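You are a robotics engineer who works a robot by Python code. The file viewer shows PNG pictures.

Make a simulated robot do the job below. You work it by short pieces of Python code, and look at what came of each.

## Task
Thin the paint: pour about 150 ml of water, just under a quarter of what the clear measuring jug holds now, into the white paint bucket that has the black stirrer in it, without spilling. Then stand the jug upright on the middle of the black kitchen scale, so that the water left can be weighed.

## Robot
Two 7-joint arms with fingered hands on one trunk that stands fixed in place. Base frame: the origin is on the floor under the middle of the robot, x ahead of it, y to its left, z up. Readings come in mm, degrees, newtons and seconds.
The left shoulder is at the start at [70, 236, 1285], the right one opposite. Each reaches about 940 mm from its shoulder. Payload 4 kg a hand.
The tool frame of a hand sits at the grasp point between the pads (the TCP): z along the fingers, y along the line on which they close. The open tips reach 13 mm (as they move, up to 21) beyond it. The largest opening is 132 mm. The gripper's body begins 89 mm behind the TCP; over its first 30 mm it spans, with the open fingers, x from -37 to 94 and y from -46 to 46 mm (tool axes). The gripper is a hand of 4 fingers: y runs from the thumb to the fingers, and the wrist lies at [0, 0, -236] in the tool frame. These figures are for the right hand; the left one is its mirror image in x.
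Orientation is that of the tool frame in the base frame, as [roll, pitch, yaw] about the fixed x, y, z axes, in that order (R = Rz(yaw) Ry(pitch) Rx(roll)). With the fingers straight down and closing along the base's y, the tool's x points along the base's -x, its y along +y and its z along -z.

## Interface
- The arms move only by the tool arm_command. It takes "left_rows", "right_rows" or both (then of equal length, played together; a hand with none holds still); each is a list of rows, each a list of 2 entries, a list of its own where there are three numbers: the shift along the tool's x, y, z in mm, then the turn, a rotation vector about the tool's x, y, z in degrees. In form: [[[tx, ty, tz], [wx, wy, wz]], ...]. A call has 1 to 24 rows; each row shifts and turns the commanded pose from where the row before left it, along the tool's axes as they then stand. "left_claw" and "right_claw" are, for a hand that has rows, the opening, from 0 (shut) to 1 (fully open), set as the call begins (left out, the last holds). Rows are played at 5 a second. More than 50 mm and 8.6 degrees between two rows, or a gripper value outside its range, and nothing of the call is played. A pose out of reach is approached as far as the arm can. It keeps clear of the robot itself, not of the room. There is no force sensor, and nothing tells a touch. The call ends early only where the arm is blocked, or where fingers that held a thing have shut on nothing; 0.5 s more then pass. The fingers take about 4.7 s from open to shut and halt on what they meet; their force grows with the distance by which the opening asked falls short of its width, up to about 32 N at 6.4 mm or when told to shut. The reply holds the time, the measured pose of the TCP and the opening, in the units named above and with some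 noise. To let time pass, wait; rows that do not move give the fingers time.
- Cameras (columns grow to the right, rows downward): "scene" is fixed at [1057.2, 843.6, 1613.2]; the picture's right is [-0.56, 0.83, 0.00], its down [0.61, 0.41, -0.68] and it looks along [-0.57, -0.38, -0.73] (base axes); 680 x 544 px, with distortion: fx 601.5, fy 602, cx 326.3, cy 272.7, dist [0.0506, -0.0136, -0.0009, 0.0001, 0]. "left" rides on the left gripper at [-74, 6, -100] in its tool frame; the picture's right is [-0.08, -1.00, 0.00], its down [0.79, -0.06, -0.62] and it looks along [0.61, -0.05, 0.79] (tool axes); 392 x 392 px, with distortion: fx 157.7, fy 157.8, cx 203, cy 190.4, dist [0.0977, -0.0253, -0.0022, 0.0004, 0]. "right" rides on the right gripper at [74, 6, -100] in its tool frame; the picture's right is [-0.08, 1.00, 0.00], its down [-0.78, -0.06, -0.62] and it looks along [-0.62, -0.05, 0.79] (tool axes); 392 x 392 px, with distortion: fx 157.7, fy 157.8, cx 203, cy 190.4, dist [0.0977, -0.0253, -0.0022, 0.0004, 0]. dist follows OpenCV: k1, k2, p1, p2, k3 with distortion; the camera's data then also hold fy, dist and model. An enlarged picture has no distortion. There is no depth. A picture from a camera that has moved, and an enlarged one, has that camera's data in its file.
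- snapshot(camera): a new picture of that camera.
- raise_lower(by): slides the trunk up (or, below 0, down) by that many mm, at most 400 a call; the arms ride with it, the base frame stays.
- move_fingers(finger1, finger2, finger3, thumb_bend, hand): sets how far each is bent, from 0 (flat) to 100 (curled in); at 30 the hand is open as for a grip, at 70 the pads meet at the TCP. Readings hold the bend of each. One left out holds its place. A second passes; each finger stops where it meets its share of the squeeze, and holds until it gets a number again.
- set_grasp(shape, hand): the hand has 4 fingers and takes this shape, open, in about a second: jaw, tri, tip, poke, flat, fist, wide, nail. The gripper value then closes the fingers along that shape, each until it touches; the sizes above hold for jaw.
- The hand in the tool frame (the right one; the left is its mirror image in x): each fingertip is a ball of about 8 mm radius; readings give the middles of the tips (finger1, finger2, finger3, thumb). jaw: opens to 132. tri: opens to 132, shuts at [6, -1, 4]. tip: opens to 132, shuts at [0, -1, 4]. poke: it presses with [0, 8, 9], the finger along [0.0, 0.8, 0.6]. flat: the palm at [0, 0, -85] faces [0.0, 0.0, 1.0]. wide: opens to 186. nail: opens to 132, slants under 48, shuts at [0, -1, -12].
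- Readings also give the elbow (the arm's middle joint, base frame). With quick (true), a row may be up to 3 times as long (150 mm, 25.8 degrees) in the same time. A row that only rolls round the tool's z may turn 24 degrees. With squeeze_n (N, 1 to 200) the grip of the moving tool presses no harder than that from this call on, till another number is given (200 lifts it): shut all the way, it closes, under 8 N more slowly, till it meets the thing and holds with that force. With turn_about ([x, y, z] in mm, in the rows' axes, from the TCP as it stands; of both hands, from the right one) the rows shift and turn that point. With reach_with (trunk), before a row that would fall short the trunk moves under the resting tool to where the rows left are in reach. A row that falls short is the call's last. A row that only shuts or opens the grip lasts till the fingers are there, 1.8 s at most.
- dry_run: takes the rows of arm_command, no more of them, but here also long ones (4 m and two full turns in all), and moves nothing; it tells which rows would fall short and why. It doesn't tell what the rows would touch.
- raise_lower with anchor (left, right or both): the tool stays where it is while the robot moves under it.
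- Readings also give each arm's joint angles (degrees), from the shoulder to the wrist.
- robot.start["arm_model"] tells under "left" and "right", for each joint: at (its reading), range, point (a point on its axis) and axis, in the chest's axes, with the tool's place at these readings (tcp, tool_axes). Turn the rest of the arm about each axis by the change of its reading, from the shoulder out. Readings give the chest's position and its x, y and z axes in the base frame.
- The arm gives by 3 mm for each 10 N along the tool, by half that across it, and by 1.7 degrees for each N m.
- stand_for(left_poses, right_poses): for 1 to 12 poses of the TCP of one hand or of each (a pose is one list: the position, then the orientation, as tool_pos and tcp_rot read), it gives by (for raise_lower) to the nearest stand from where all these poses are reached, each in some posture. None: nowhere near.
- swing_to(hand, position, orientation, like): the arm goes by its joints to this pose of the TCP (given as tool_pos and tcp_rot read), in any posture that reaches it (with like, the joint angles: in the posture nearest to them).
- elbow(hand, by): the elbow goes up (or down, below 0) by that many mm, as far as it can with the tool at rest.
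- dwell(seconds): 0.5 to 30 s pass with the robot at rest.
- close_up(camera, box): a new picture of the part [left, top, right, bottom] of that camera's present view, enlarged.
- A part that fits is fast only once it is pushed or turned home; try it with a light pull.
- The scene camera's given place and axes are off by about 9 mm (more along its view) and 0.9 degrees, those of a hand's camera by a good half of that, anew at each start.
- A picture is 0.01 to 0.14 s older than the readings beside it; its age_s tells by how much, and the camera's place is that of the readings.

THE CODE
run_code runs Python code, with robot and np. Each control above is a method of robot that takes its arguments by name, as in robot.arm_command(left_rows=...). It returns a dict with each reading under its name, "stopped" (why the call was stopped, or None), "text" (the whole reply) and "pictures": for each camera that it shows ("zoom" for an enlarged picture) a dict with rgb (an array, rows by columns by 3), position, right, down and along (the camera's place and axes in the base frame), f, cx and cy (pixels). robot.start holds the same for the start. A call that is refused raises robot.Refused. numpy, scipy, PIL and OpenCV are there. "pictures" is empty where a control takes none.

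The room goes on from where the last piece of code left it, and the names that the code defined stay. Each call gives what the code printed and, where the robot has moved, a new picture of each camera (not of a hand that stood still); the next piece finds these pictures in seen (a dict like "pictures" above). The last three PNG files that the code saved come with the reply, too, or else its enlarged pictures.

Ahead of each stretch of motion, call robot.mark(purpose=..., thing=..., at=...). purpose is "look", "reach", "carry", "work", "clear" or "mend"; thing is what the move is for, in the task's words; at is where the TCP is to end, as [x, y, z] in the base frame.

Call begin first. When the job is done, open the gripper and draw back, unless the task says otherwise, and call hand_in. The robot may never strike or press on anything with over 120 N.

Request:
begin()

```text
The code runs in /workdir/runs/start0.
time_s: 0.0
left_tool_pos: [367.6, 432.4, 1195.0]
left_tcp_rot: [-179.8, -0.2, 180.0]
left_finger_gap: 131.8
left_shape: jaw
left_bend: [30.0, 30.0, 30.0, 30.0]
left_fingertips: [[-22.5, 73.5, 4.6], [-0.1, 74.0, 5.9], [23.9, 73.7, 4.6], [0.0, -76.0, 3.7]]
left_joint angles: [6.7, 131.9, 5.5, 121.0, -75.9, 41.6, -144.1]
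left_elbow: [73.4, 491.0, 1521.1]
right_tool_pos: [556.8, 62.6, 1129.9]
right_tcp_rot: [-179.9, 0.0, 179.9]
right_finger_gap: 132.1
right_shape: jaw
right_bend: [30.0, 30.0, 30.0, 30.0]
right_fingertips: [[23.2, 74.1, 5.5], [0.2, 74.0, 5.4], [-22.3, 74.1, 4.7], [0.1, -75.2, 4.5]]
right_joint angles: [120.6, -5.8, -110.3, 68.1, -80.4, 36.7, 71.5]
right_elbow: [375.1, -170.6, 1450.4]
trunk travel left (down, up): [-765.0, 175.0]
chest position: [4.1, 1.9, 1285.5]
chest axes: [[1.0, 0.0004, -0.003], [-0.0004, 1.0, -0.0019], [0.003, 0.0019, 1.0]]
at 0 s; pictures: scene, right, left
```

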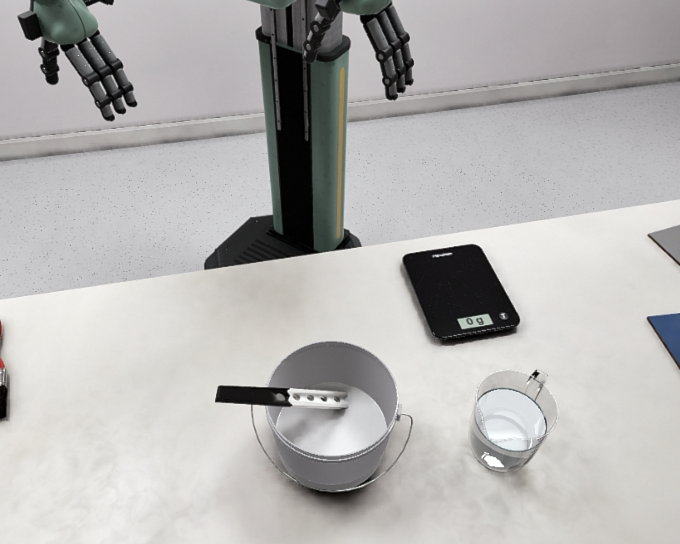

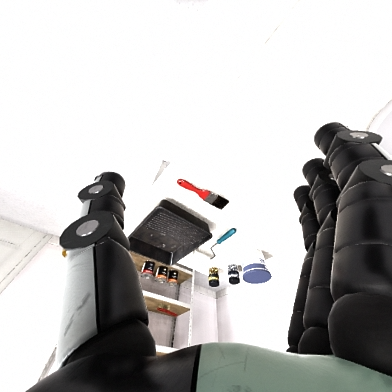

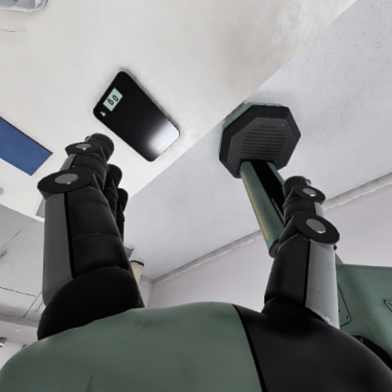

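```python
import cv2, pprint
from PIL import Image
s=robot.start
for k,v in s.items():
    if k not in('pictures','text'): print(k,v)
for c,p in s['pictures'].items():
    print(c,{k:v for k,v in p.items() if k!='rgb'})
z1=robot.close_up(camera='scene',box=[450,350,580,480])
z2=robot.close_up(camera='scene',box=[200,300,430,520])
z3=robot.close_up(camera='scene',box=[390,225,530,365])
for z in(z1,z2,z3):
    print({k:(v if k!='rgb' else v.shape) for k,v in z['pictures']['zoom'].items()})
```

```text
stopped None
time_s 0.0
left_tool_pos [367.6, 432.4, 1195.0]
left_tcp_rot [-179.8, -0.2, 180.0]
left_finger_gap 131.8
left_shape jaw
left_bend [30.0, 30.0, 30.0, 30.0]
left_fingertips [[-22.5, 73.5, 4.6], [-0.1, 74.0, 5.9], [23.9, 73.7, 4.6], [0.0, -76.0, 3.7]]
left_joint angles [6.7, 131.9, 5.5, 121.0, -75.9, 41.6, -144.1]
left_elbow [73.4, 491.0, 1521.1]
right_tool_pos [556.8, 62.6, 1129.9]
right_tcp_rot [-179.9, 0.0, 179.9]
right_finger_gap 132.1
right_shape jaw
right_bend [30.0, 30.0, 30.0, 30.0]
right_fingertips [[23.2, 74.1, 5.5], [0.2, 74.0, 5.4], [-22.3, 74.1, 4.7], [0.1, -75.2, 4.5]]
right_joint angles [120.6, -5.8, -110.3, 68.1, -80.4, 36.7, 71.5]
right_elbow [375.1, -170.6, 1450.4]
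trunk travel left (down, up) [-765.0, 175.0]
chest position [4.1, 1.9, 1285.5]
chest axes [[1.0, 0.0004, -0.003], [-0.0004, 1.0, -0.0019], [0.003, 0.0019, 1.0]]
arm_model {'left': {'at': [6.72, 131.91, 5.53, 120.96, -75.94, 41.6, -144.08], 'range': [[-66.0, 170.0], [-23.0, 147.0], [-147.0, 147.0], [2.0, 144.0], [-84.0, 84.0], [-115.0, 115.0], [-172.0, 172.0]], 'point': [[66.2, 159.8, 0.8], [66.2, 233.0, 0.9], [57.9, 310.4, 70.2], [69.1, 489.1, 237.7], [329.7, 385.4, 208.7], [360.5, 427.8, 150.3], [360.8, 427.9, 95.3]], 'axis': [[0.0, -1.0, -0.0019], [0.9928, -0.0002, 0.1199], [0.0801, -0.7429, -0.6646], [0.1844, 0.6662, -0.7226], [-0.4352, -0.6038, -0.6678], [-0.8101, 0.5864, -0.0023], [-0.0049, -0.0029, 1.0]], 'slides': [False, False, False, False, False, False, False], 'tcp': [361.7, 428.5, -86.1], 'tool_axes': [[-1.0, -0.0004, -0.0049], [-0.0004, 1.0, 0.0029], [0.0049, 0.0029, -1.0]]}, 'right': {'at': [120.57, -5.84, -110.25, 68.11, -80.41, 36.69, 71.55], 'range': [[-66.0, 170.0], [-23.0, 147.0], [-147.0, 147.0], [2.0, 144.0], [-84.0, 84.0], [-115.0, 115.0], [-172.0, 172.0]], 'point': [[66.2, -164.7, 0.2], [66.2, -238.0, 0.0], [155.3, -227.5, 53.0], [366.2, -173.7, 165.9], [504.0, 71.7, 148.3], [548.7, 57.0, 85.5], [549.0, 57.1, 30.5]], 'axis': [[0.0, -1.0, -0.0019], [0.5111, 0.0017, -0.8595], [0.8551, 0.1008, 0.5086], [-0.5098, 0.3429, 0.789], [0.758, -0.2547, 0.6004], [0.3162, 0.9487, 0.0032], [0.0045, 0.0019, -1.0]], 'slides': [False, False, False, False, False, False, False], 'tcp': [549.8, 57.4, -150.8], 'tool_axes': [[-1.0, -0.0004, -0.0045], [-0.0004, 1.0, 0.0019], [0.0045, 0.0019, -1.0]]}}
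scene {'position': array([1057.2,  843.6, 1613.2]), 'right': array([-0.5594,  0.8289,  0.    ]), 'down': array([ 0.6056,  0.4088, -0.6828]), 'along': array([-0.5659, -0.382 , -0.7306]), 'f': 601.5, 'cx': 326.3, 'cy': 272.7, 'fy': 602.0, 'dist': array([ 0.0506, -0.0136, -0.0009,  0.0001,  0.    ]), 'model': 'radial', 'age_s': 0.046}
right {'position': array([ 482.2,   67.5, 1231. ]), 'right': array([0.0763, 0.9971, 0.    ]), 'down': array([ 0.7855, -0.0601,  0.6159]), 'along': array([ 0.6141, -0.0469, -0.7878]), 'f': 157.7, 'cx': 203.0, 'cy': 190.4, 'fy': 157.8, 'dist': array([ 0.0977, -0.0253, -0.0022,  0.0004,  0.    ]), 'model': 'radial', 'age_s': 0.038}
left {'position': array([ 443.6,  438.9, 1295.4]), 'right': array([ 0.0768, -0.997 ,  0.001 ]), 'down': array([-0.7849, -0.0599,  0.6167]), 'along': array([-0.6148, -0.0481, -0.7872]), 'f': 157.7, 'cx': 203.0, 'cy': 190.4, 'fy': 157.8, 'dist': array([ 0.0977, -0.0253, -0.0022,  0.0004,  0.    ]), 'model': 'radial', 'age_s': 0.032}
{'position': array([1057.2,  843.6, 1613.2]), 'right': array([-0.5594,  0.8289,  0.    ]), 'down': array([ 0.6056,  0.4088, -0.6828]), 'along': array([-0.5659, -0.382 , -0.7306]), 'f': 2540.7, 'cx': -450.4, 'cy': -323.7, 'age_s': 0.046, 'rgb': (545, 680, 3)}
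{'position': array([1057.2,  843.6, 1613.2]), 'right': array([-0.5594,  0.8289,  0.    ]), 'down': array([ 0.6056,  0.4088, -0.6828]), 'along': array([-0.5659, -0.382 , -0.7306]), 'f': 1503.6, 'cx': 368.0, 'cy': -68.2, 'age_s': 0.046, 'rgb': (545, 680, 3)}
{'position': array([1057.2,  843.6, 1613.2]), 'right': array([-0.5594,  0.8289,  0.    ]), 'down': array([ 0.6056,  0.4088, -0.6828]), 'along': array([-0.5659, -0.382 , -0.7306]), 'f': 2348.0, 'cx': -179.7, 'cy': 185.6, 'age_s': 0.046, 'rgb': (545, 680, 3)}
at 0 s; pictures: 002_zoom.png, 003_zoom.png, 004_zoom.png
```

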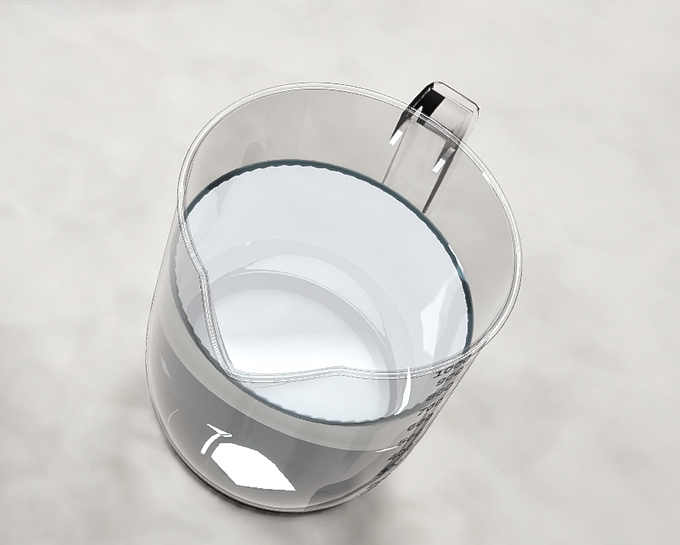

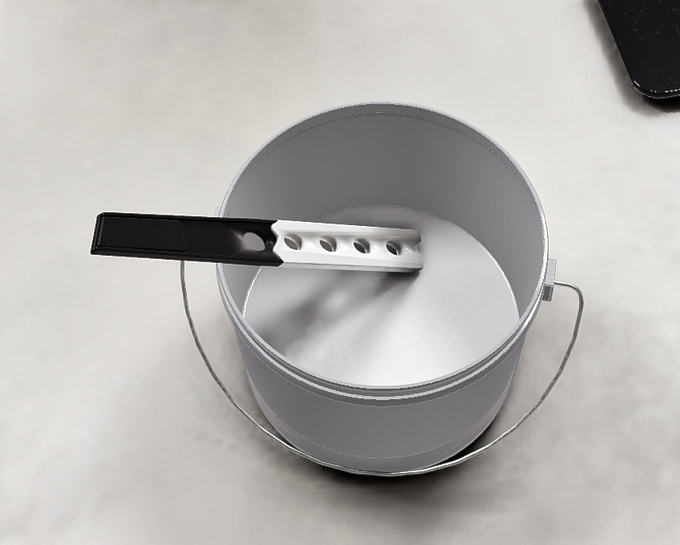

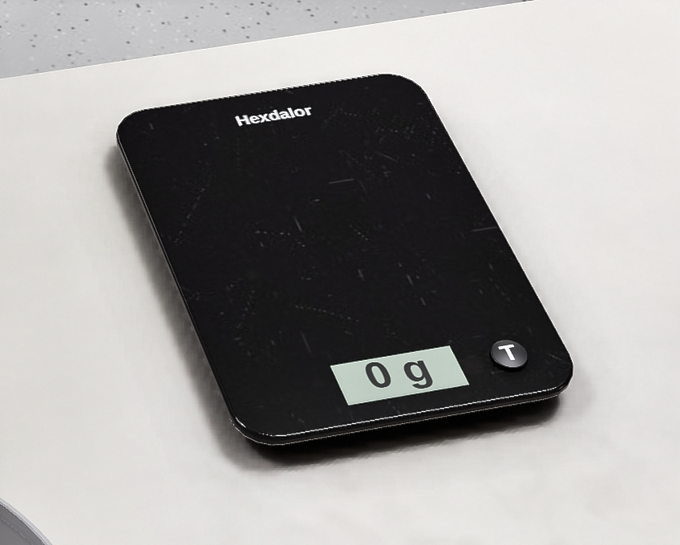

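```python
Z1=z1['pictures']['zoom'];Z2=z2['pictures']['zoom'];Z3=z3['pictures']['zoom']
L1=robot.close_up(camera='left',box=[80,60,190,170])['pictures']['zoom']
L2=robot.close_up(camera='left',box=[0,0,90,90])['pictures']['zoom']
Z4=robot.close_up(camera='scene',box=[500,405,570,470])['pictures']['zoom']
for z in(L1,L2,Z4):
    print({k:(v if k!='rgb' else v.shape) for k,v in z.items()})
```

```text
{'position': array([ 443.6,  438.9, 1295.4]), 'right': array([ 0.0768, -0.997 ,  0.001 ]), 'down': array([-0.7849, -0.0599,  0.6167]), 'along': array([-0.6148, -0.0481, -0.7872]), 'f': 588.2, 'cx': 438.1, 'cy': 461.9, 'age_s': 0.032, 'rgb': (392, 392, 3)}
{'position': array([ 443.6,  438.9, 1295.4]), 'right': array([ 0.0768, -0.997 ,  0.001 ]), 'down': array([-0.7849, -0.0599,  0.6167]), 'along': array([-0.6148, -0.0481, -0.7872]), 'f': 736.4, 'cx': 873.8, 'cy': 816.0, 'age_s': 0.032, 'rgb': (392, 392, 3)}
{'position': array([1057.2,  843.6, 1613.2]), 'right': array([-0.5594,  0.8289,  0.    ]), 'down': array([ 0.6056,  0.4088, -0.6828]), 'along': array([-0.5659, -0.382 , -0.7306]), 'f': 5081.4, 'cx': -1407.1, 'cy': -1107.4, 'age_s': 0.046, 'rgb': (545, 680, 3)}
at 0 s; pictures: 005_zoom.png, 006_zoom.png, 007_zoom.png
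```

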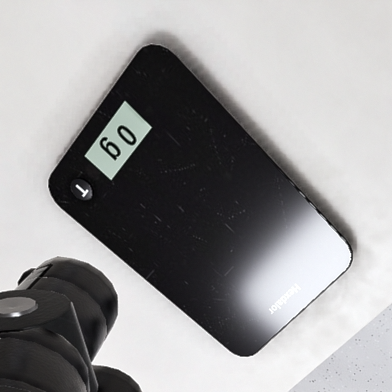

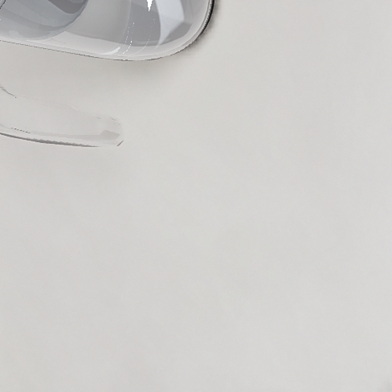

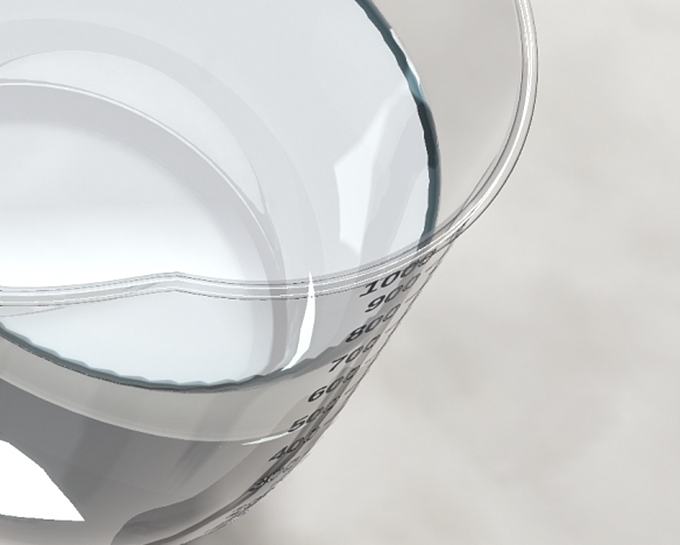

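```python
def ray(c,u,v):
    if 'dist' in c:
        K=np.array([[c['f'],0,c['cx']],[0,c['fy'],c['cy']],[0,0,1]])
        x,y=cv2.undistortPoints(np.array([[[u,v]]],float),K,np.array(c['dist']))[0,0]
    else:
        x=(u-c['cx'])/c['f'];y=(v-c['cy'])/c['f']
    d=np.array(c['right'])*x+np.array(c['down'])*y+np.array(c['along'])
    return np.array(c['position'],float),d/np.linalg.norm(d)
def proj(c,P):
    P=np.atleast_2d(P)-np.array(c['position'])
    M=np.array([c['right'],c['down'],c['along']])
    Q=P@np.linalg.inv(M)
    x=Q[:,0]/Q[:,2];y=Q[:,1]/Q[:,2]
    if 'dist' in c:
        k1,k2,p1,p2,k3=c['dist'];r2=x*x+y*y;k=1+k1*r2+k2*r2*r2+k3*r2**3
        x,y=x*k+2*p1*x*y+p2*(r2+2*x*x),y*k+p1*(r2+2*y*y)+2*p2*x*y
    return np.c_[x*c['f']+c['cx'],y*c.get('fy',c['f'])+c['cy']]
def atz(c,u,v,z):
    o,d=ray(c,u,v);return o+d*(z-o[2])/d[2]
def tri(*obs):
    A=np.zeros((3,3));b=np.zeros(3);R=[]
    for c,u,v in obs:
        o,d=ray(c,u,v);M=np.eye(3)-np.outer(d,d);A+=M;b+=M@o;R.append((o,M))
    p=np.linalg.solve(A,b);return p,[np.linalg.norm(M@(p-o)) for o,M in R]
np.set_printoptions(precision=1,suppress=True)
for a,b in[((330,365),(152,126)),((451,346),(112,181)),((469,385),(85,156)),((347,405),(124,101)),((509,353),(81,189)),((274,116),(286,299))]:
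    print(tri((Z3,*a),(L1,*b)))
Image.fromarray(Z1['rgb']).resize((1360,1090),Image.LANCZOS).save('a.png')
Image.fromarray(Z2['rgb']).resize((1360,1090),Image.LANCZOS).save('b.png')
```

```text
(array([350. , 658.8, 754.8]), [np.float64(4.349648707265343), np.float64(4.349648707265237)])
(array([306.4, 701.1, 754.6]), [np.float64(5.12907189524473), np.float64(5.1290718952446825)])
(array([324.4, 717.7, 755.8]), [np.float64(5.098793099689551), np.float64(5.098793099689525)])
(array([366.5, 676.1, 755.1]), [np.float64(5.1668859415806265), np.float64(5.166885941580616)])
(array([299.5, 726.1, 760. ]), [np.float64(5.244900667995119), np.float64(5.2449006679950925)])
(array([212. , 562.9, 752.1]), [np.float64(5.967760855907), np.float64(5.967760855907008)])
at 0 s; pictures: a.png, b.png
```

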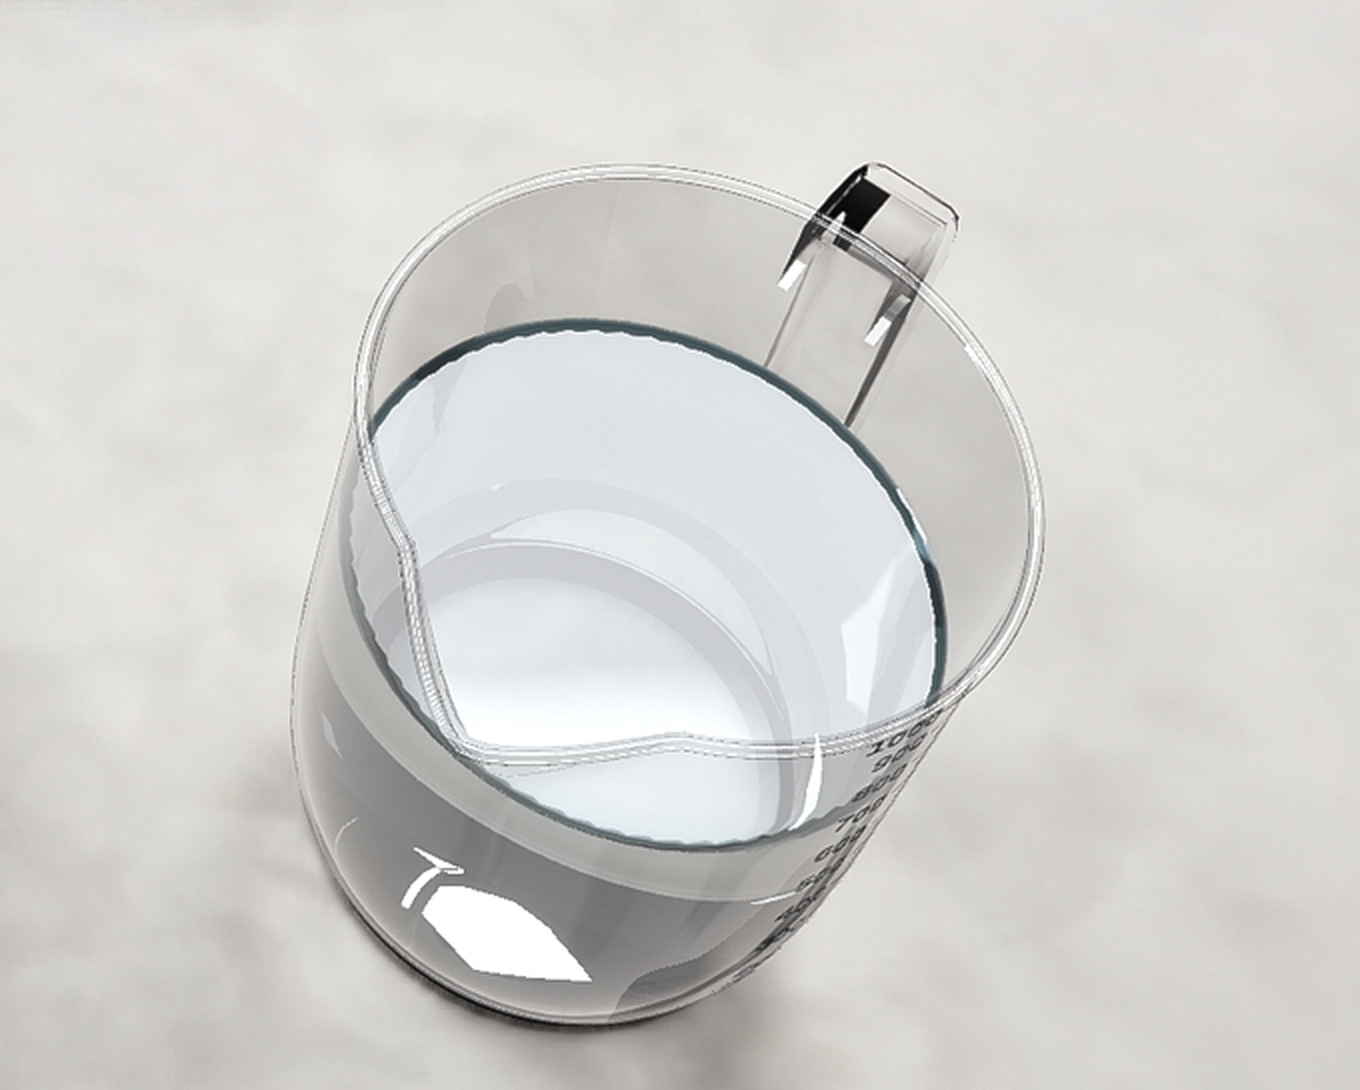

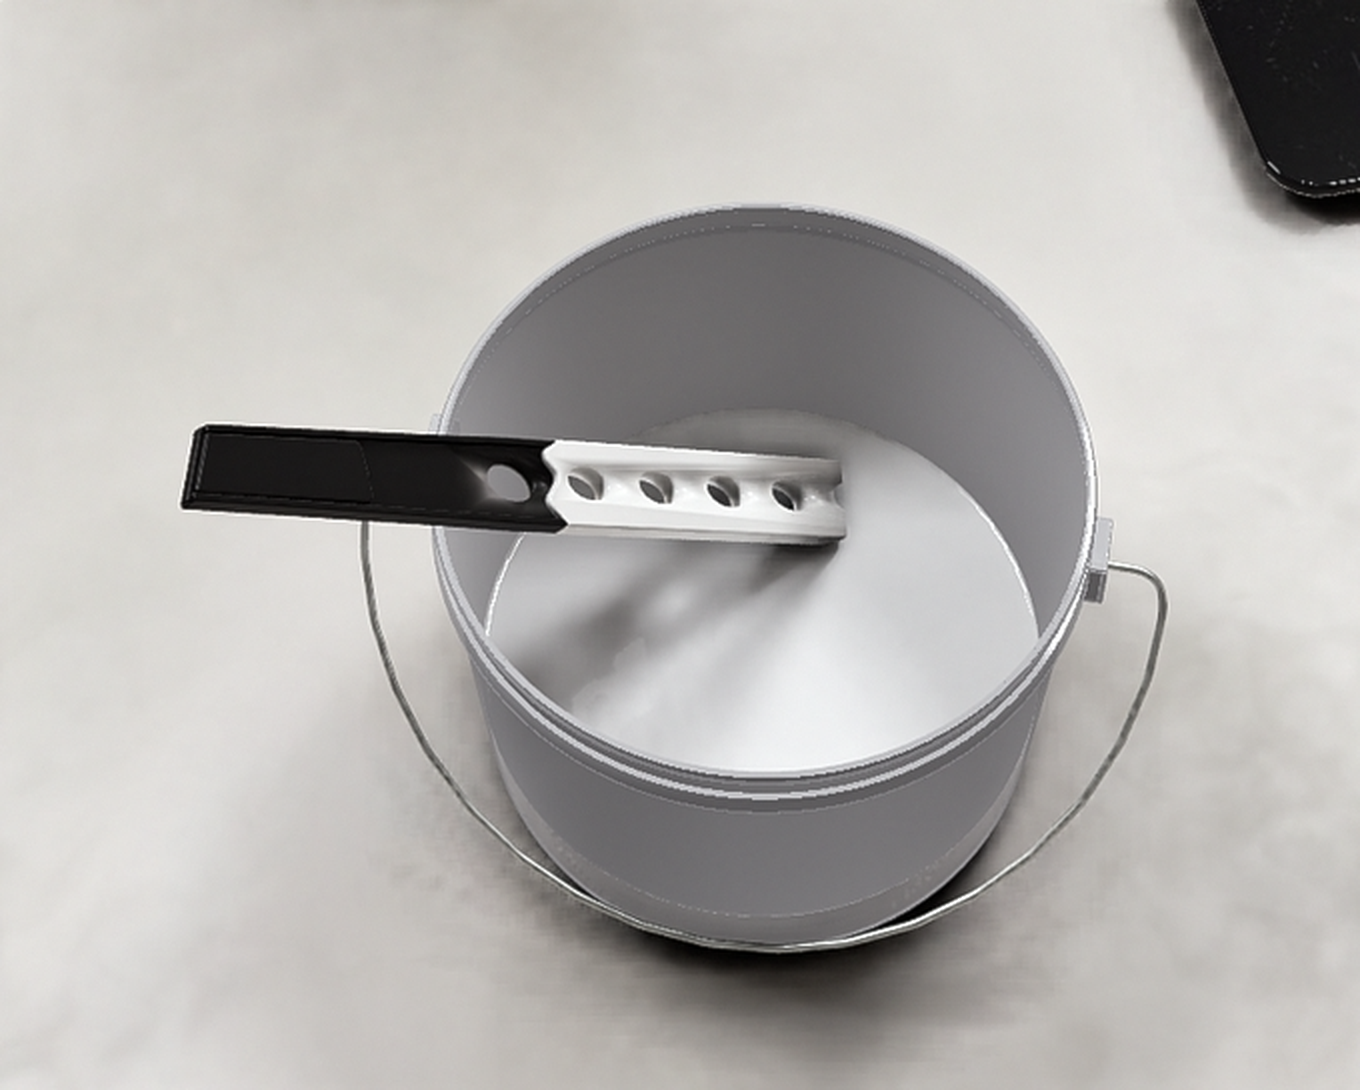

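```python
from scipy.optimize import least_squares
from scipy.spatial.transform import Rotation as Ro
def circ(c,pts,z):
    P=np.array([atz(c,u,v,z) for u,v in pts])[:,:2]
    f=lambda p:np.linalg.norm(P-p[:2],axis=1)-p[2]
    r=least_squares(f,[*P.mean(0),50]);return r.x,np.abs(r.fun).max()
h=lambda L:[((u-.5)/2,(v-.5)/2) for u,v in L]
jrim=h([(620,170),(500,193),(420,258),(375,335),(362,410),(380,490),(720,180),(820,222),(920,285),(990,370),(1030,460),(1037,540),(1015,625),(960,695),(880,738),(800,750)])
jwat=h([(600,320),(500,331),(420,370),(375,422),(700,336),(800,388),(882,463),(933,560),(947,640),(937,700),(720,850),(620,837),(520,797),(420,717),(362,620),(343,540)])
jbase=h([(590,1026),(470,1003),(380,943),(700,1005),(330,875),(760,970)])
brim=h([(770,203),(640,228),(530,298),(460,400),(437,540),(480,650),(560,722),(660,765),(770,778),(880,760),(980,712),(1060,630),(1098,500),(1075,385),(1000,285),(890,222)])
bbase=h([(770,950),(650,930),(560,872),(510,800),(900,918),(975,855),(1020,775)])
for z in(735,745):
    print('jbase',z,circ(Z1,jbase,z)); print('bbase',z,circ(Z2,bbase,z))
for z in range(800,920,10):
    print(z,'jrim',circ(Z1,jrim,z)[0],'wat',circ(Z1,jwat,z)[0],'brim',circ(Z2,brim,z)[0])
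S=s['pictures']['scene']
def pose(r,hand='left'):
    return np.array(r[hand+'_tool_pos']),Ro.from_euler('xyz',r[hand+'_tcp_rot'],degrees=True).as_matrix()
from PIL import ImageDraw
def over(c,pts,name,sc=2,lines=()):
    im=Image.fromarray(c['rgb']);im=im.resize((im.width*sc,im.height*sc),Image.LANCZOS);d=ImageDraw.Draw(im)
    if len(pts):
      for u,v in (proj(c,np.array(pts))+.5)*sc-.5:
        d.ellipse([u-2,v-2,u+2,v+2],fill='red')
    for L in lines:
        d.line([tuple(p) for p in (proj(c,np.array(L))+.5)*sc-.5],fill='lime')
    im.save(name)
ZL=robot.close_up(camera='scene',box=[285,0,435,120])['pictures']['zoom']
ZR=robot.close_up(camera='scene',box=[10,15,160,135])['pictures']['zoom']
for hd,c in(('left',ZL),('right',ZR)):
    p,R=pose(s,hd);T=p+np.array(s[hd+'_fingertips'])@R.T
    print(T,proj(c,T)*2)
    over(c,T,hd+'.png')
```

```text
jbase 735 (array([529.5, 814.5,  47.8]), np.float64(0.5614736754270666))
bbase 735 (array([669.7, 590.8,  86.6]), np.float64(0.4429849278361786))
jbase 745 (array([535.5, 814.8,  47.3]), np.float64(0.5550802153827377))
bbase 745 (array([674.1, 593.7,  85.6]), np.float64(0.4379406900590368))
800 jrim [491.1 812.9  60.2] wat [520.5 814.4  52.9] brim [636.4 571.2 102.9]
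810 jrim [498.  813.3  59.5] wat [527.1 814.8  52.2] brim [641.6 574.5 101.6]
820 jrim [505.  813.7  58.7] wat [533.7 815.1  51.6] brim [646.7 577.9 100.3]
830 jrim [512. 814.  58.] wat [540.3 815.5  50.9] brim [651.9 581.2  99.1]
840 jrim [518.9 814.4  57.2] wat [546.9 815.8  50.3] brim [657.1 584.6  97.8]
850 jrim [525.9 814.8  56.5] wat [553.5 816.2  49.6] brim [662.3 587.9  96.5]
860 jrim [532.8 815.2  55.8] wat [560.1 816.6  49. ] brim [667.4 591.3  95.3]
870 jrim [539.8 815.6  55. ] wat [566.7 816.9  48.3] brim [672.6 594.6  94. ]
880 jrim [546.8 815.9  54.3] wat [573.3 817.3  47.7] brim [677.8 598.   92.7]
890 jrim [553.7 816.3  53.5] wat [579.9 817.6  47. ] brim [683.  601.3  91.5]
900 jrim [560.7 816.7  52.8] wat [586.5 818.   46.4] brim [688.1 604.7  90.2]
910 jrim [567.7 817.1  52. ] wat [593.1 818.4  45.7] brim [693.3 608.   88.9]
[[ 390.1  505.9 1190.1]
 [ 367.7  506.4 1188.8]
 [ 343.7  506.1 1190.2]
 [ 367.6  356.4 1191.6]] [[1001.4  763.8]
 [1076.8  708.4]
 [1152.1  633.4]
 [ 263.   426.7]]
[[ 533.7  136.7 1124.3]
 [ 556.7  136.6 1124.4]
 [ 579.2  136.7 1125.1]
 [ 556.6  -12.6 1125.5]] [[1112.6  706.1]
 [1008.7  766.6]
 [ 904.   824.5]
 [ 410.6  504.2]]
at 0 s; pictures: left.png, right.png
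```

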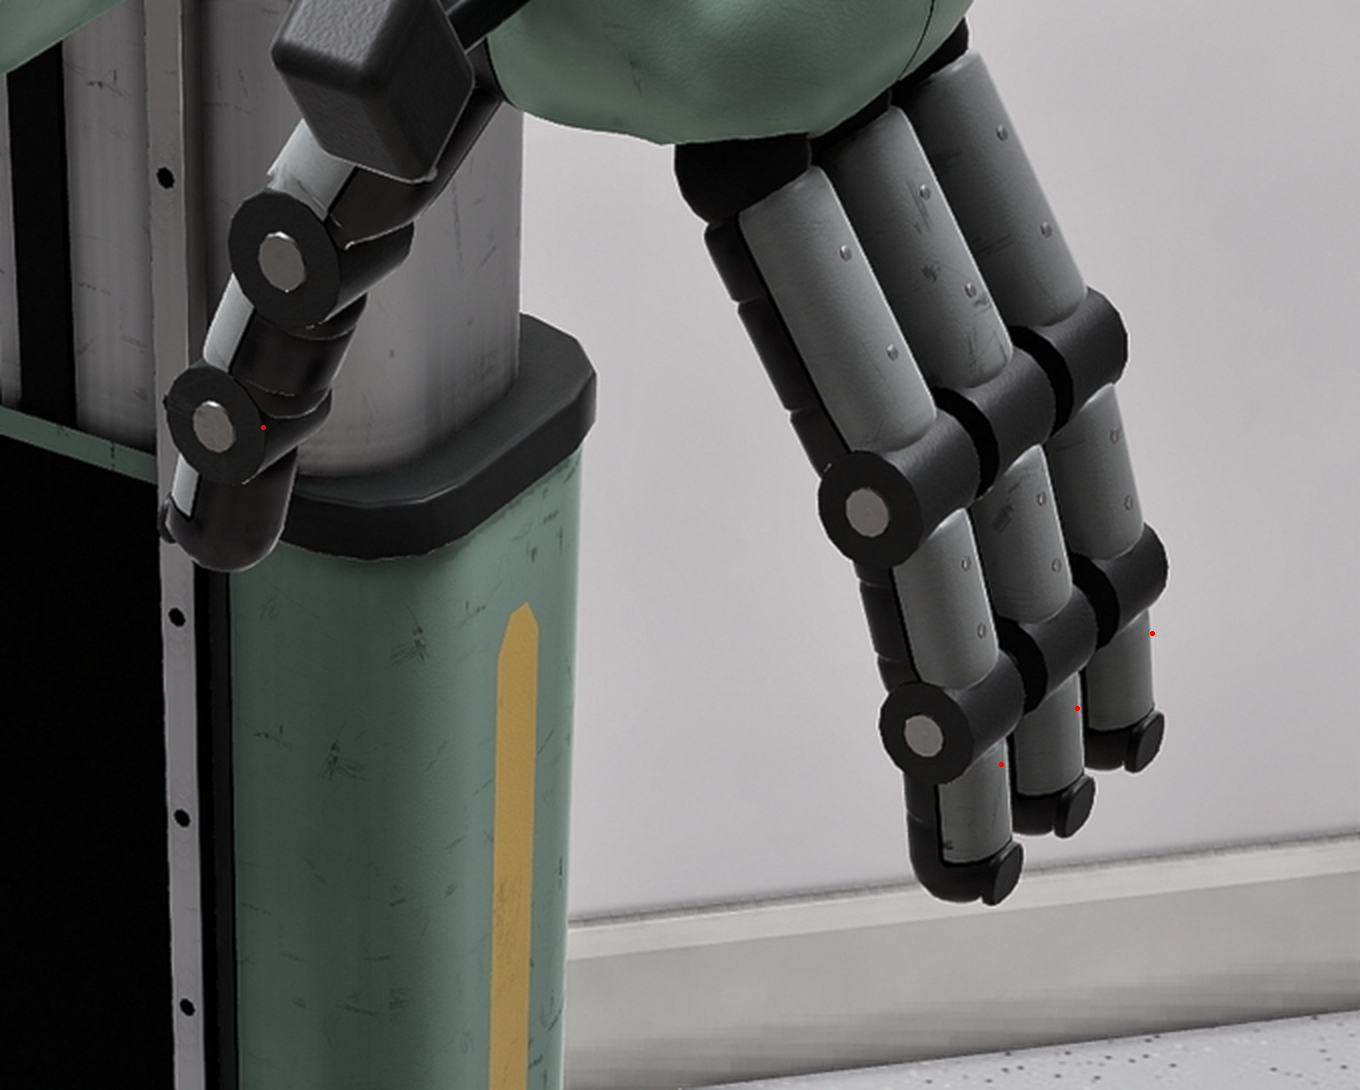

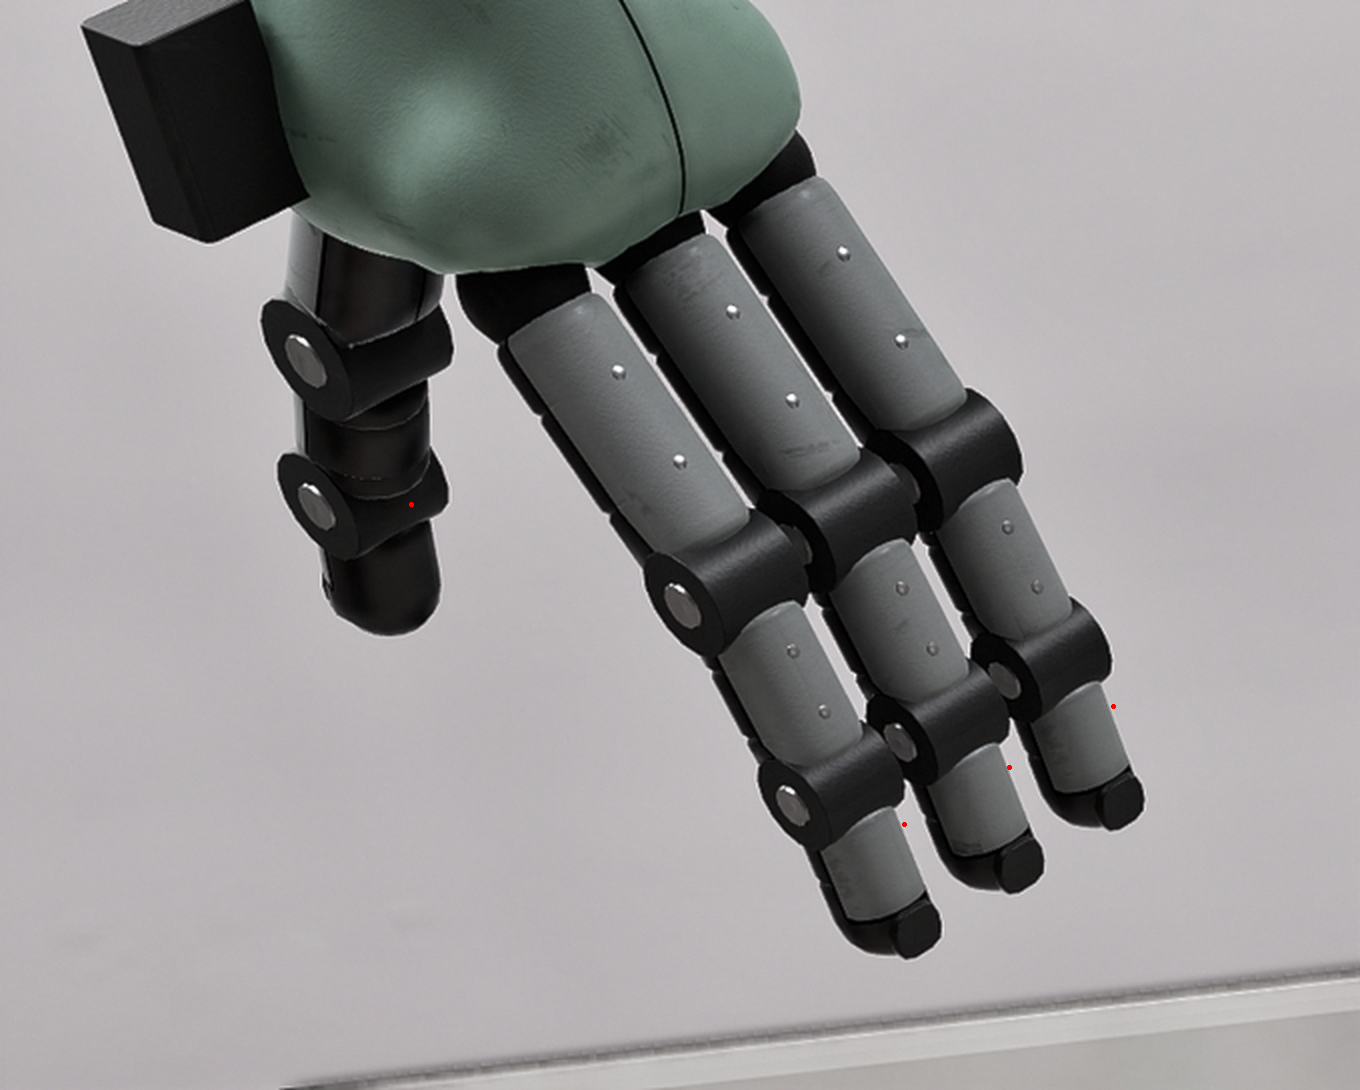

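```python
Z5=robot.close_up(camera='scene',box=[505,360,565,420])['pictures']['zoom']
L3=robot.close_up(camera='left',box=[0,0,60,60])['pictures']['zoom']
Image.fromarray(Z5['rgb']).save('a.png')
LS=s['pictures']['left'];RS=s['pictures']['right']
p,R=pose(s,'left');T=p+np.array(s['left_fingertips'])@R.T
over(LS,T,'b.png',3)
p,R=pose(s,'right');T=p+np.array(s['right_fingertips'])@R.T
over(RS,T,'c.png',3)
```

```text
at 0 s; pictures: a.png, b.png, c.png
```

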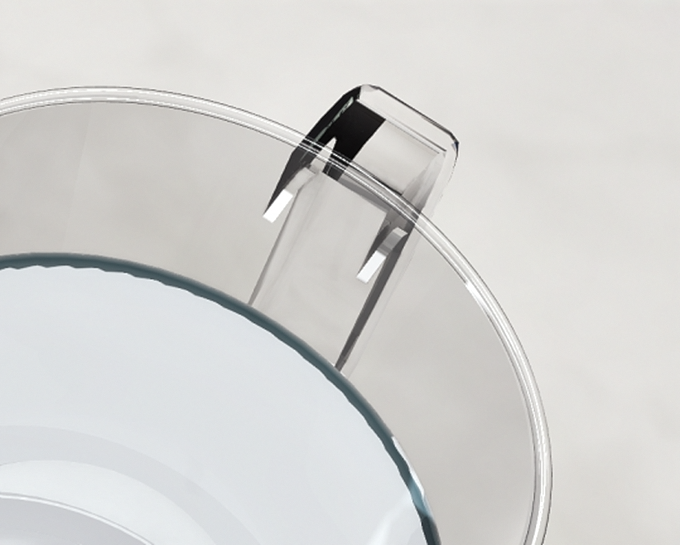

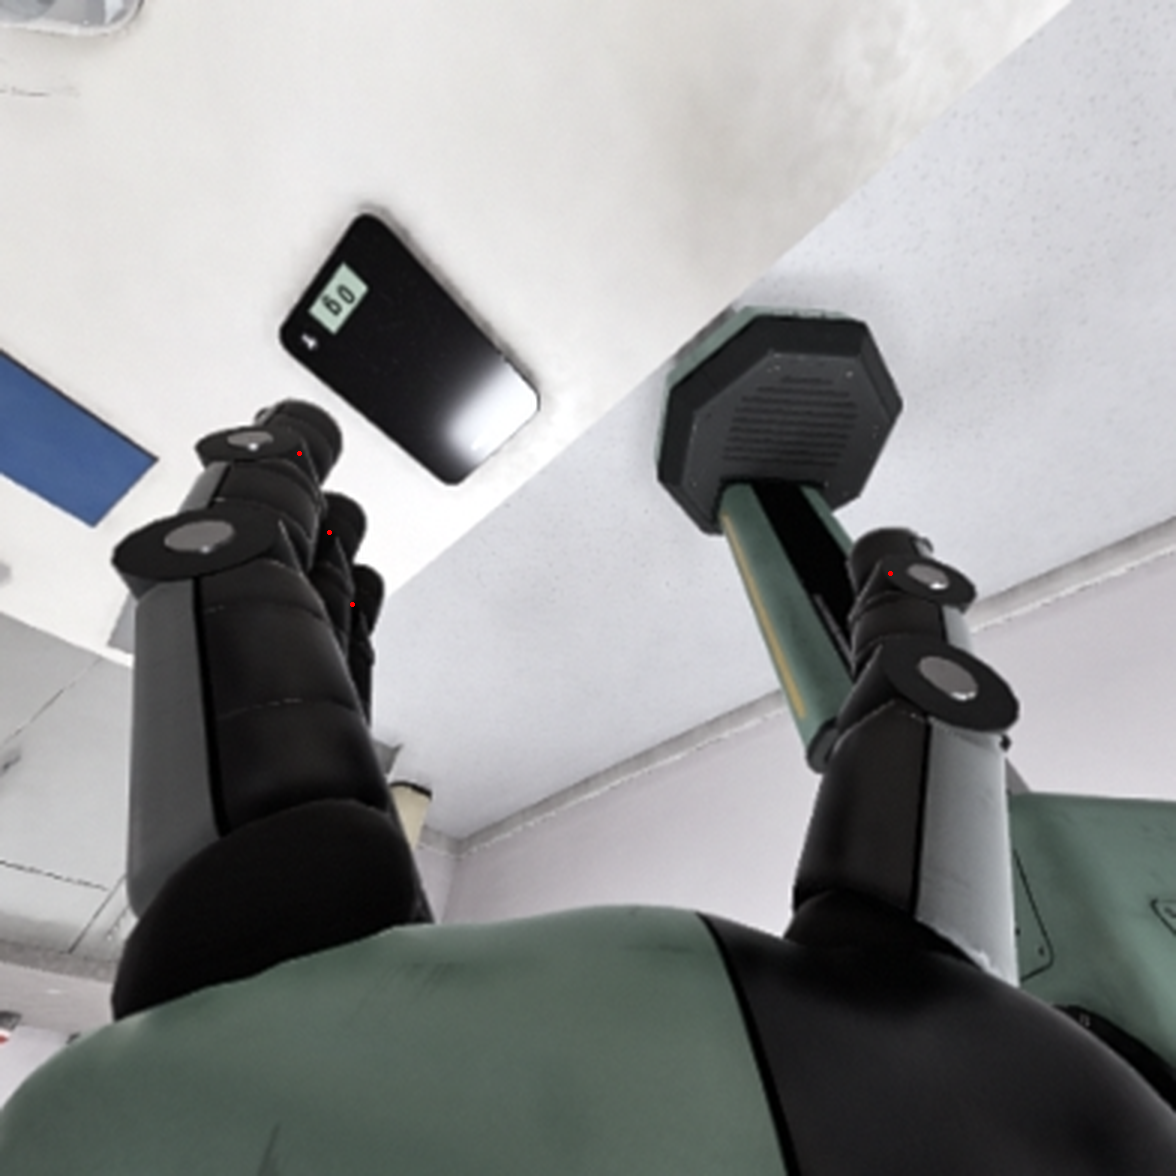

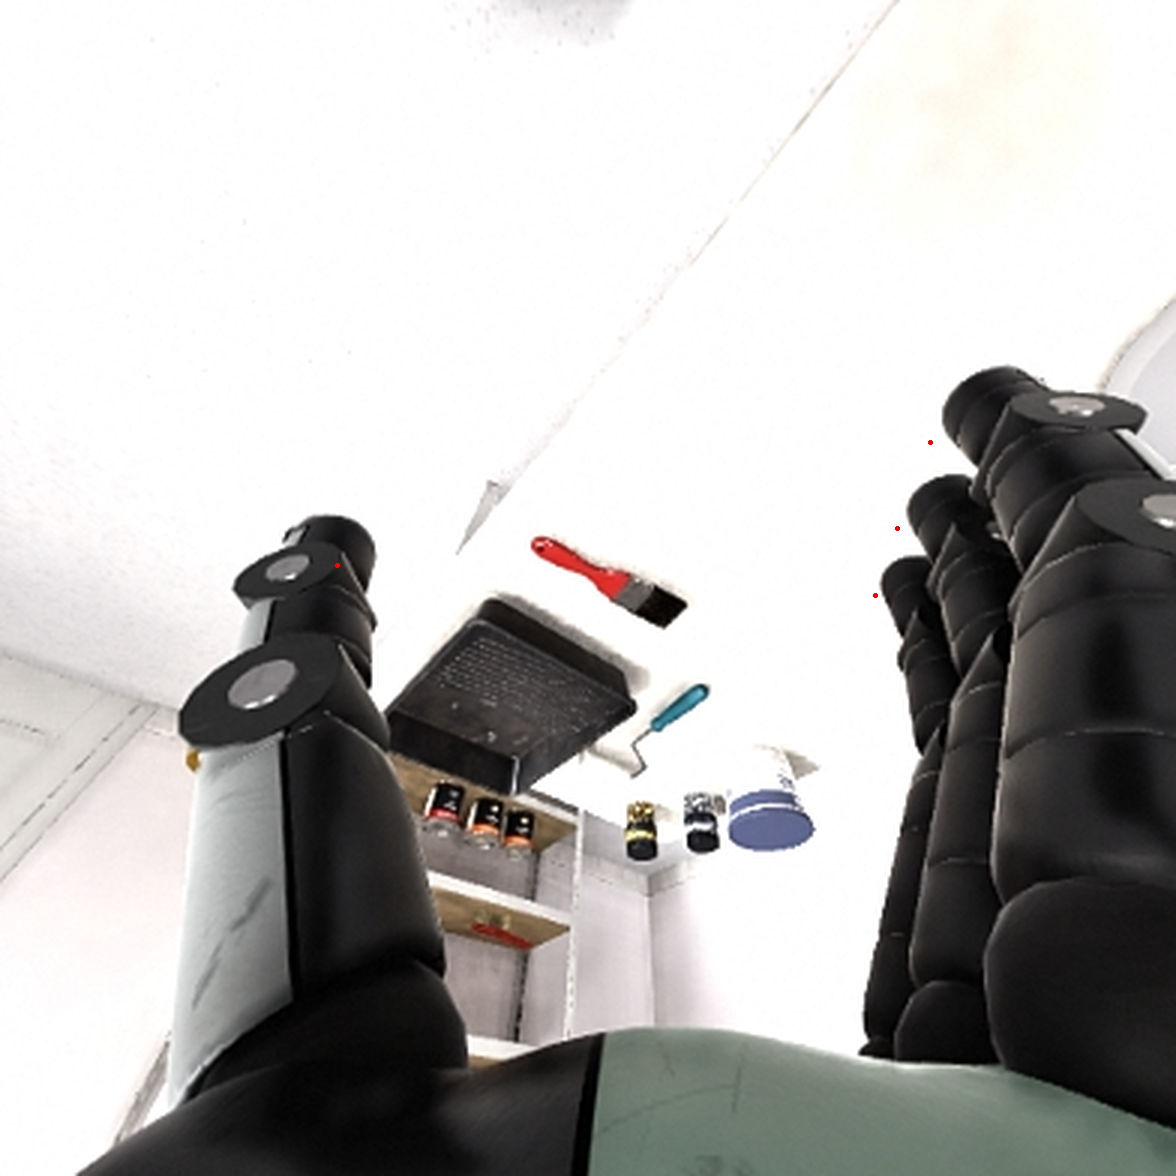

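```python
CAL={'scene':np.zeros(6),'left':np.zeros(6)}
def cor(c,k,x=None):
    x=CAL[k] if x is None else x
    M=np.array([c['right'],c['down'],c['along']]).T
    U,_,V=np.linalg.svd(M);M=U@V
    M2=M@Ro.from_rotvec(x[3:],degrees=True).as_matrix()
    d=dict(c);d['position']=np.array(c['position'])+M@x[:3];d['right'],d['down'],d['along']=M2.T
    return d
def sc_(pt,k):return ((pt[0]+.5)/k-.5,(pt[1]+.5)/k-.5)
TL=np.array([[-23,74,5],[0,74,5],[23,74,5],[0,-76,4.]]);TR=TL*[-1,1,1]
known=[]
p,R=pose(s,'left');T=p+TL@R.T
for t,uv in zip(T,[(960,853),(1033,790),(1105,722),(230,520)]):known.append(('scene',ZL,t,sc_(uv,2),4))
for t,uv in zip(T,[(303,437),(335,523),(357,590),(882,562)]):known.append(('left',LS,t,sc_(uv,3),2))
p,R=pose(s,'right');T=p+TR@R.T
for t,uv in zip(T,[(1087,777),(985,840),(880,905),(387,583)]):known.append(('scene',ZR,t,sc_(uv,2),4))
ties=[]
for a,b in[((330,365),(152,126)),((451,346),(112,181)),((469,385),(85,156)),((347,405),(124,101)),((274,116),(286,299))]:
    ties.append([('scene',Z3,a,1.5),('left',L1,b,1.2)])
def BA(flat=range(5)):
    P0=[tri(*[(cor(c,k),*uv) for k,c,uv,_ in t])[0] for t in ties]
    def f(x):
        X={'scene':x[:6],'left':x[6:12]};P=x[12:].reshape(-1,3)
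        r=[x[:6]/[5,5,9,.6,.6,.6],x[6:12]/[3,3,5,.35,.35,.35]]
        for k,c,t,uv,sg in known:r.append((proj(cor(c,k,X[k]),t)[0]-uv)/sg)
        for t,q in zip(ties,P):
            for k,c,uv,sg in t:r.append((proj(cor(c,k,X[k]),q)[0]-uv)/sg)
        zz=P[list(flat),2];r.append((zz-zz.mean())/.4)
        return np.concatenate(r)
    o=least_squares(f,np.r_[CAL['scene'],CAL['left'],np.ravel(P0)])
    CAL['scene']=o.x[:6];CAL['left']=o.x[6:12]
    sd=np.sqrt(np.diag(np.linalg.inv(o.jac.T@o.jac)))
    with np.printoptions(precision=2):
        print(CAL,o.cost,sd[:15]);print(o.x[12:].reshape(-1,3));print(o.fun)
BA()
z1c,z2c,z3c,z5c=[cor(z,'scene') for z in(Z1,Z2,Z3,Z5)]
for z in(735,745):
    print('jbase',z,circ(z1c,jbase,z)); print('bbase',z,circ(z2c,bbase,z))
for z in range(810,900,10):
    print(z,'jrim',circ(z1c,jrim,z)[0],'wat',circ(z1c,jwat,z)[0],'brim',circ(z2c,brim,z)[0],'spout',atz(z1c,235,378,z),'handle',atz(z5c,362,85,z),atz(z5c,459,140,z))
```

```text
{'scene': array([ 0.89, -1.49, -5.93,  0.59,  0.32,  0.  ]), 'left': array([ 0.21,  3.04, -2.71, -0.08,  0.02, -0.07])} 3.441858086144856 [3.8  3.63 2.84 0.24 0.22 0.13 1.21 1.03 1.41 0.28 0.29 0.23 2.87 1.65
 4.25]
[[346.11 659.09 767.47]
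 [302.89 701.31 767.38]
 [320.44 717.91 767.45]
 [362.66 676.09 767.44]
 [210.31 563.89 767.46]]
[ 0.18 -0.3  -0.66  0.98  0.53  0.    0.07  1.01 -0.54 -0.24  0.05 -0.2
 -0.07  0.05  0.11 -0.24  0.14  0.36 -0.21 -0.66  0.17  0.43 -0.27  0.07
 -0.21 -0.06  0.26 -0.01  0.11  0.61 -0.    0.31 -0.12 -0.01  0.06 -0.55
 -0.43  0.39 -0.35  0.6  -0.14 -0.31 -0.36 -0.1   0.01  0.02  0.03  0.
  0.37 -0.14  0.4  -0.38  0.22  0.07  0.34 -0.12  0.08 -0.15  0.01  0.01
  0.05]
jbase 735 (array([515.5, 816.5,  48.3]), np.float64(0.5787413268409338))
bbase 735 (array([657.1, 589.9,  87.4]), np.float64(0.4242797080083278))
jbase 745 (array([521.6, 816.8,  47.7]), np.float64(0.5721910996697304))
bbase 745 (array([661.6, 592.8,  86.4]), np.float64(0.41947768720248746))
810 jrim [482.9 815.5  60.5] wat [512.7 816.9  53.2] brim [628.1 573.1 103.3] spout [563.6 805.7 810. ] handle [405.1 819.3 810. ] [406.7 837.6 810. ]
820 jrim [490.  815.9  59.7] wat [519.5 817.3  52.5] brim [633.5 576.4 102. ] spout [569.8 806.2 820. ] handle [413.1 819.7 820. ] [414.8 837.7 820. ]
830 jrim [497.1 816.2  59. ] wat [526.2 817.6  51.8] brim [638.8 579.8 100.7] spout [575.9 806.7 830. ] handle [421.2 820.  830. ] [422.8 837.8 830. ]
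840 jrim [504.3 816.6  58.2] wat [533.  818.   51.2] brim [644.1 583.2  99.5] spout [582.  807.2 840. ] handle [429.3 820.3 840. ] [430.9 837.9 840. ]
850 jrim [511.4 817.   57.5] wat [539.7 818.3  50.5] brim [649.4 586.6  98.2] spout [588.1 807.7 850. ] handle [437.4 820.7 850. ] [439. 838. 850.]
860 jrim [518.5 817.4  56.7] wat [546.5 818.7  49.9] brim [654.8 589.9  96.9] spout [594.3 808.2 860. ] handle [445.5 821.  860. ] [447.1 838.1 860. ]
870 jrim [525.7 817.8  56. ] wat [553.3 819.1  49.2] brim [660.1 593.3  95.6] spout [600.4 808.7 870. ] handle [453.6 821.3 870. ] [455.1 838.2 870. ]
880 jrim [532.8 818.1  55.2] wat [560.  819.4  48.6] brim [665.4 596.7  94.3] spout [606.5 809.2 880. ] handle [461.7 821.6 880. ] [463.2 838.3 880. ]
890 jrim [539.9 818.5  54.5] wat [566.8 819.8  47.9] brim [670.8 600.1  93.1] spout [612.7 809.7 890. ] handle [469.8 822.  890. ] [471.3 838.4 890. ]
at 0 s; pictures: none, as the robot has not moved
```

```python
J=np.array([527,817.7,750.]);az=np.radians(-7.5);a=np.array([np.cos(az),np.sin(az),0]);n=np.array([-a[1],a[0],0])
l2=cor(L2,'left')
for uv in[(122,135),(0,133),(60,143),(118,147),(0,88),(60,108),(115,118)]:
    o,d=ray(l2,*uv);out=[]
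    for off in(-10,0,10):
        t=((J+n*off-o)@n)/(d@n);q=o+d*t-J;out.append(np.array([q@a,q[2]]))
    print(uv,out)
for uv in[(113,113),(410,68),(580,385),(242,445)]:print('scale',atz(z3c,*uv,767))
sc=cor(S,'scene')
for uv in[(0,299),(340,250),(680,200),(646,316),(680,313),(680,377),(648,235),(680,224),(680,264)]:print(uv,atz(sc,*uv,750))
def Rg(az,pitch):
    az,pitch=np.radians([az,pitch])
    z=np.array([np.cos(az)*np.cos(pitch),np.sin(az)*np.cos(pitch),-np.sin(pitch)]);y=np.array([-np.sin(az),np.cos(az),0])
    return np.c_[np.cross(y,z),y,z]
def eul(R):return Ro.from_matrix(R).as_euler('xyz',degrees=True).tolist()
for pit in(1,10,20,30):
    r=robot.stand_for(left_poses=[[520,818,815]+eul(Rg(-7.5,pit)),[420,831,830]+eul(Rg(-7.5,pit))])
    print(pit,r['text'])
```

```text
(122, 135) [array([-72.6,  48.1]), array([-73.6,  34.8]), array([-74.6,  21.5])]
(0, 133) [array([-77.5, 116.4]), array([-78.7, 104.9]), array([-79.8,  93.4])]
(60, 143) [array([-78.6,  87.1]), array([-79.7,  74.8]), array([-80.9,  62.5])]
(118, 147) [array([-77.5,  53.1]), array([-78.6,  39.9]), array([-79.8,  26.8])]
(0, 88) [array([-62.3, 108.1]), array([-63.1,  96.4]), array([-63.8,  84.6])]
(60, 108) [array([-65.8,  80.3]), array([-66.7,  67.9]), array([-67.5,  55.4])]
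(115, 118) [array([-66.3,  49.2]), array([-67.2,  35.9]), array([-68. ,  22.7])]
scale [254.5 493.5 767. ]
scale [137.1 607.  767. ]
scale [291.2 760.6 767. ]
scale [410.4 646.1 767. ]
(0, 299) [770.2 -83.7 750. ]
(340, 250) [298.9 375.4 750. ]
(680, 200) [-255.8  915.7  750. ]
(646, 316) [130.2 939.8 750. ]
(680, 313) [ 88.  989.1 750. ]
(680, 377) [ 236.7 1020.2  750. ]
(648, 235) [-99.4 887.1 750. ]
(680, 224) [-172.   933.7  750. ]
(680, 264) [-46.1 960.7 750. ]
1 by: -400.0
10 by: -400.0
20 by: -400.0
30 by: -300.0
at 0 s; pictures: scene
```

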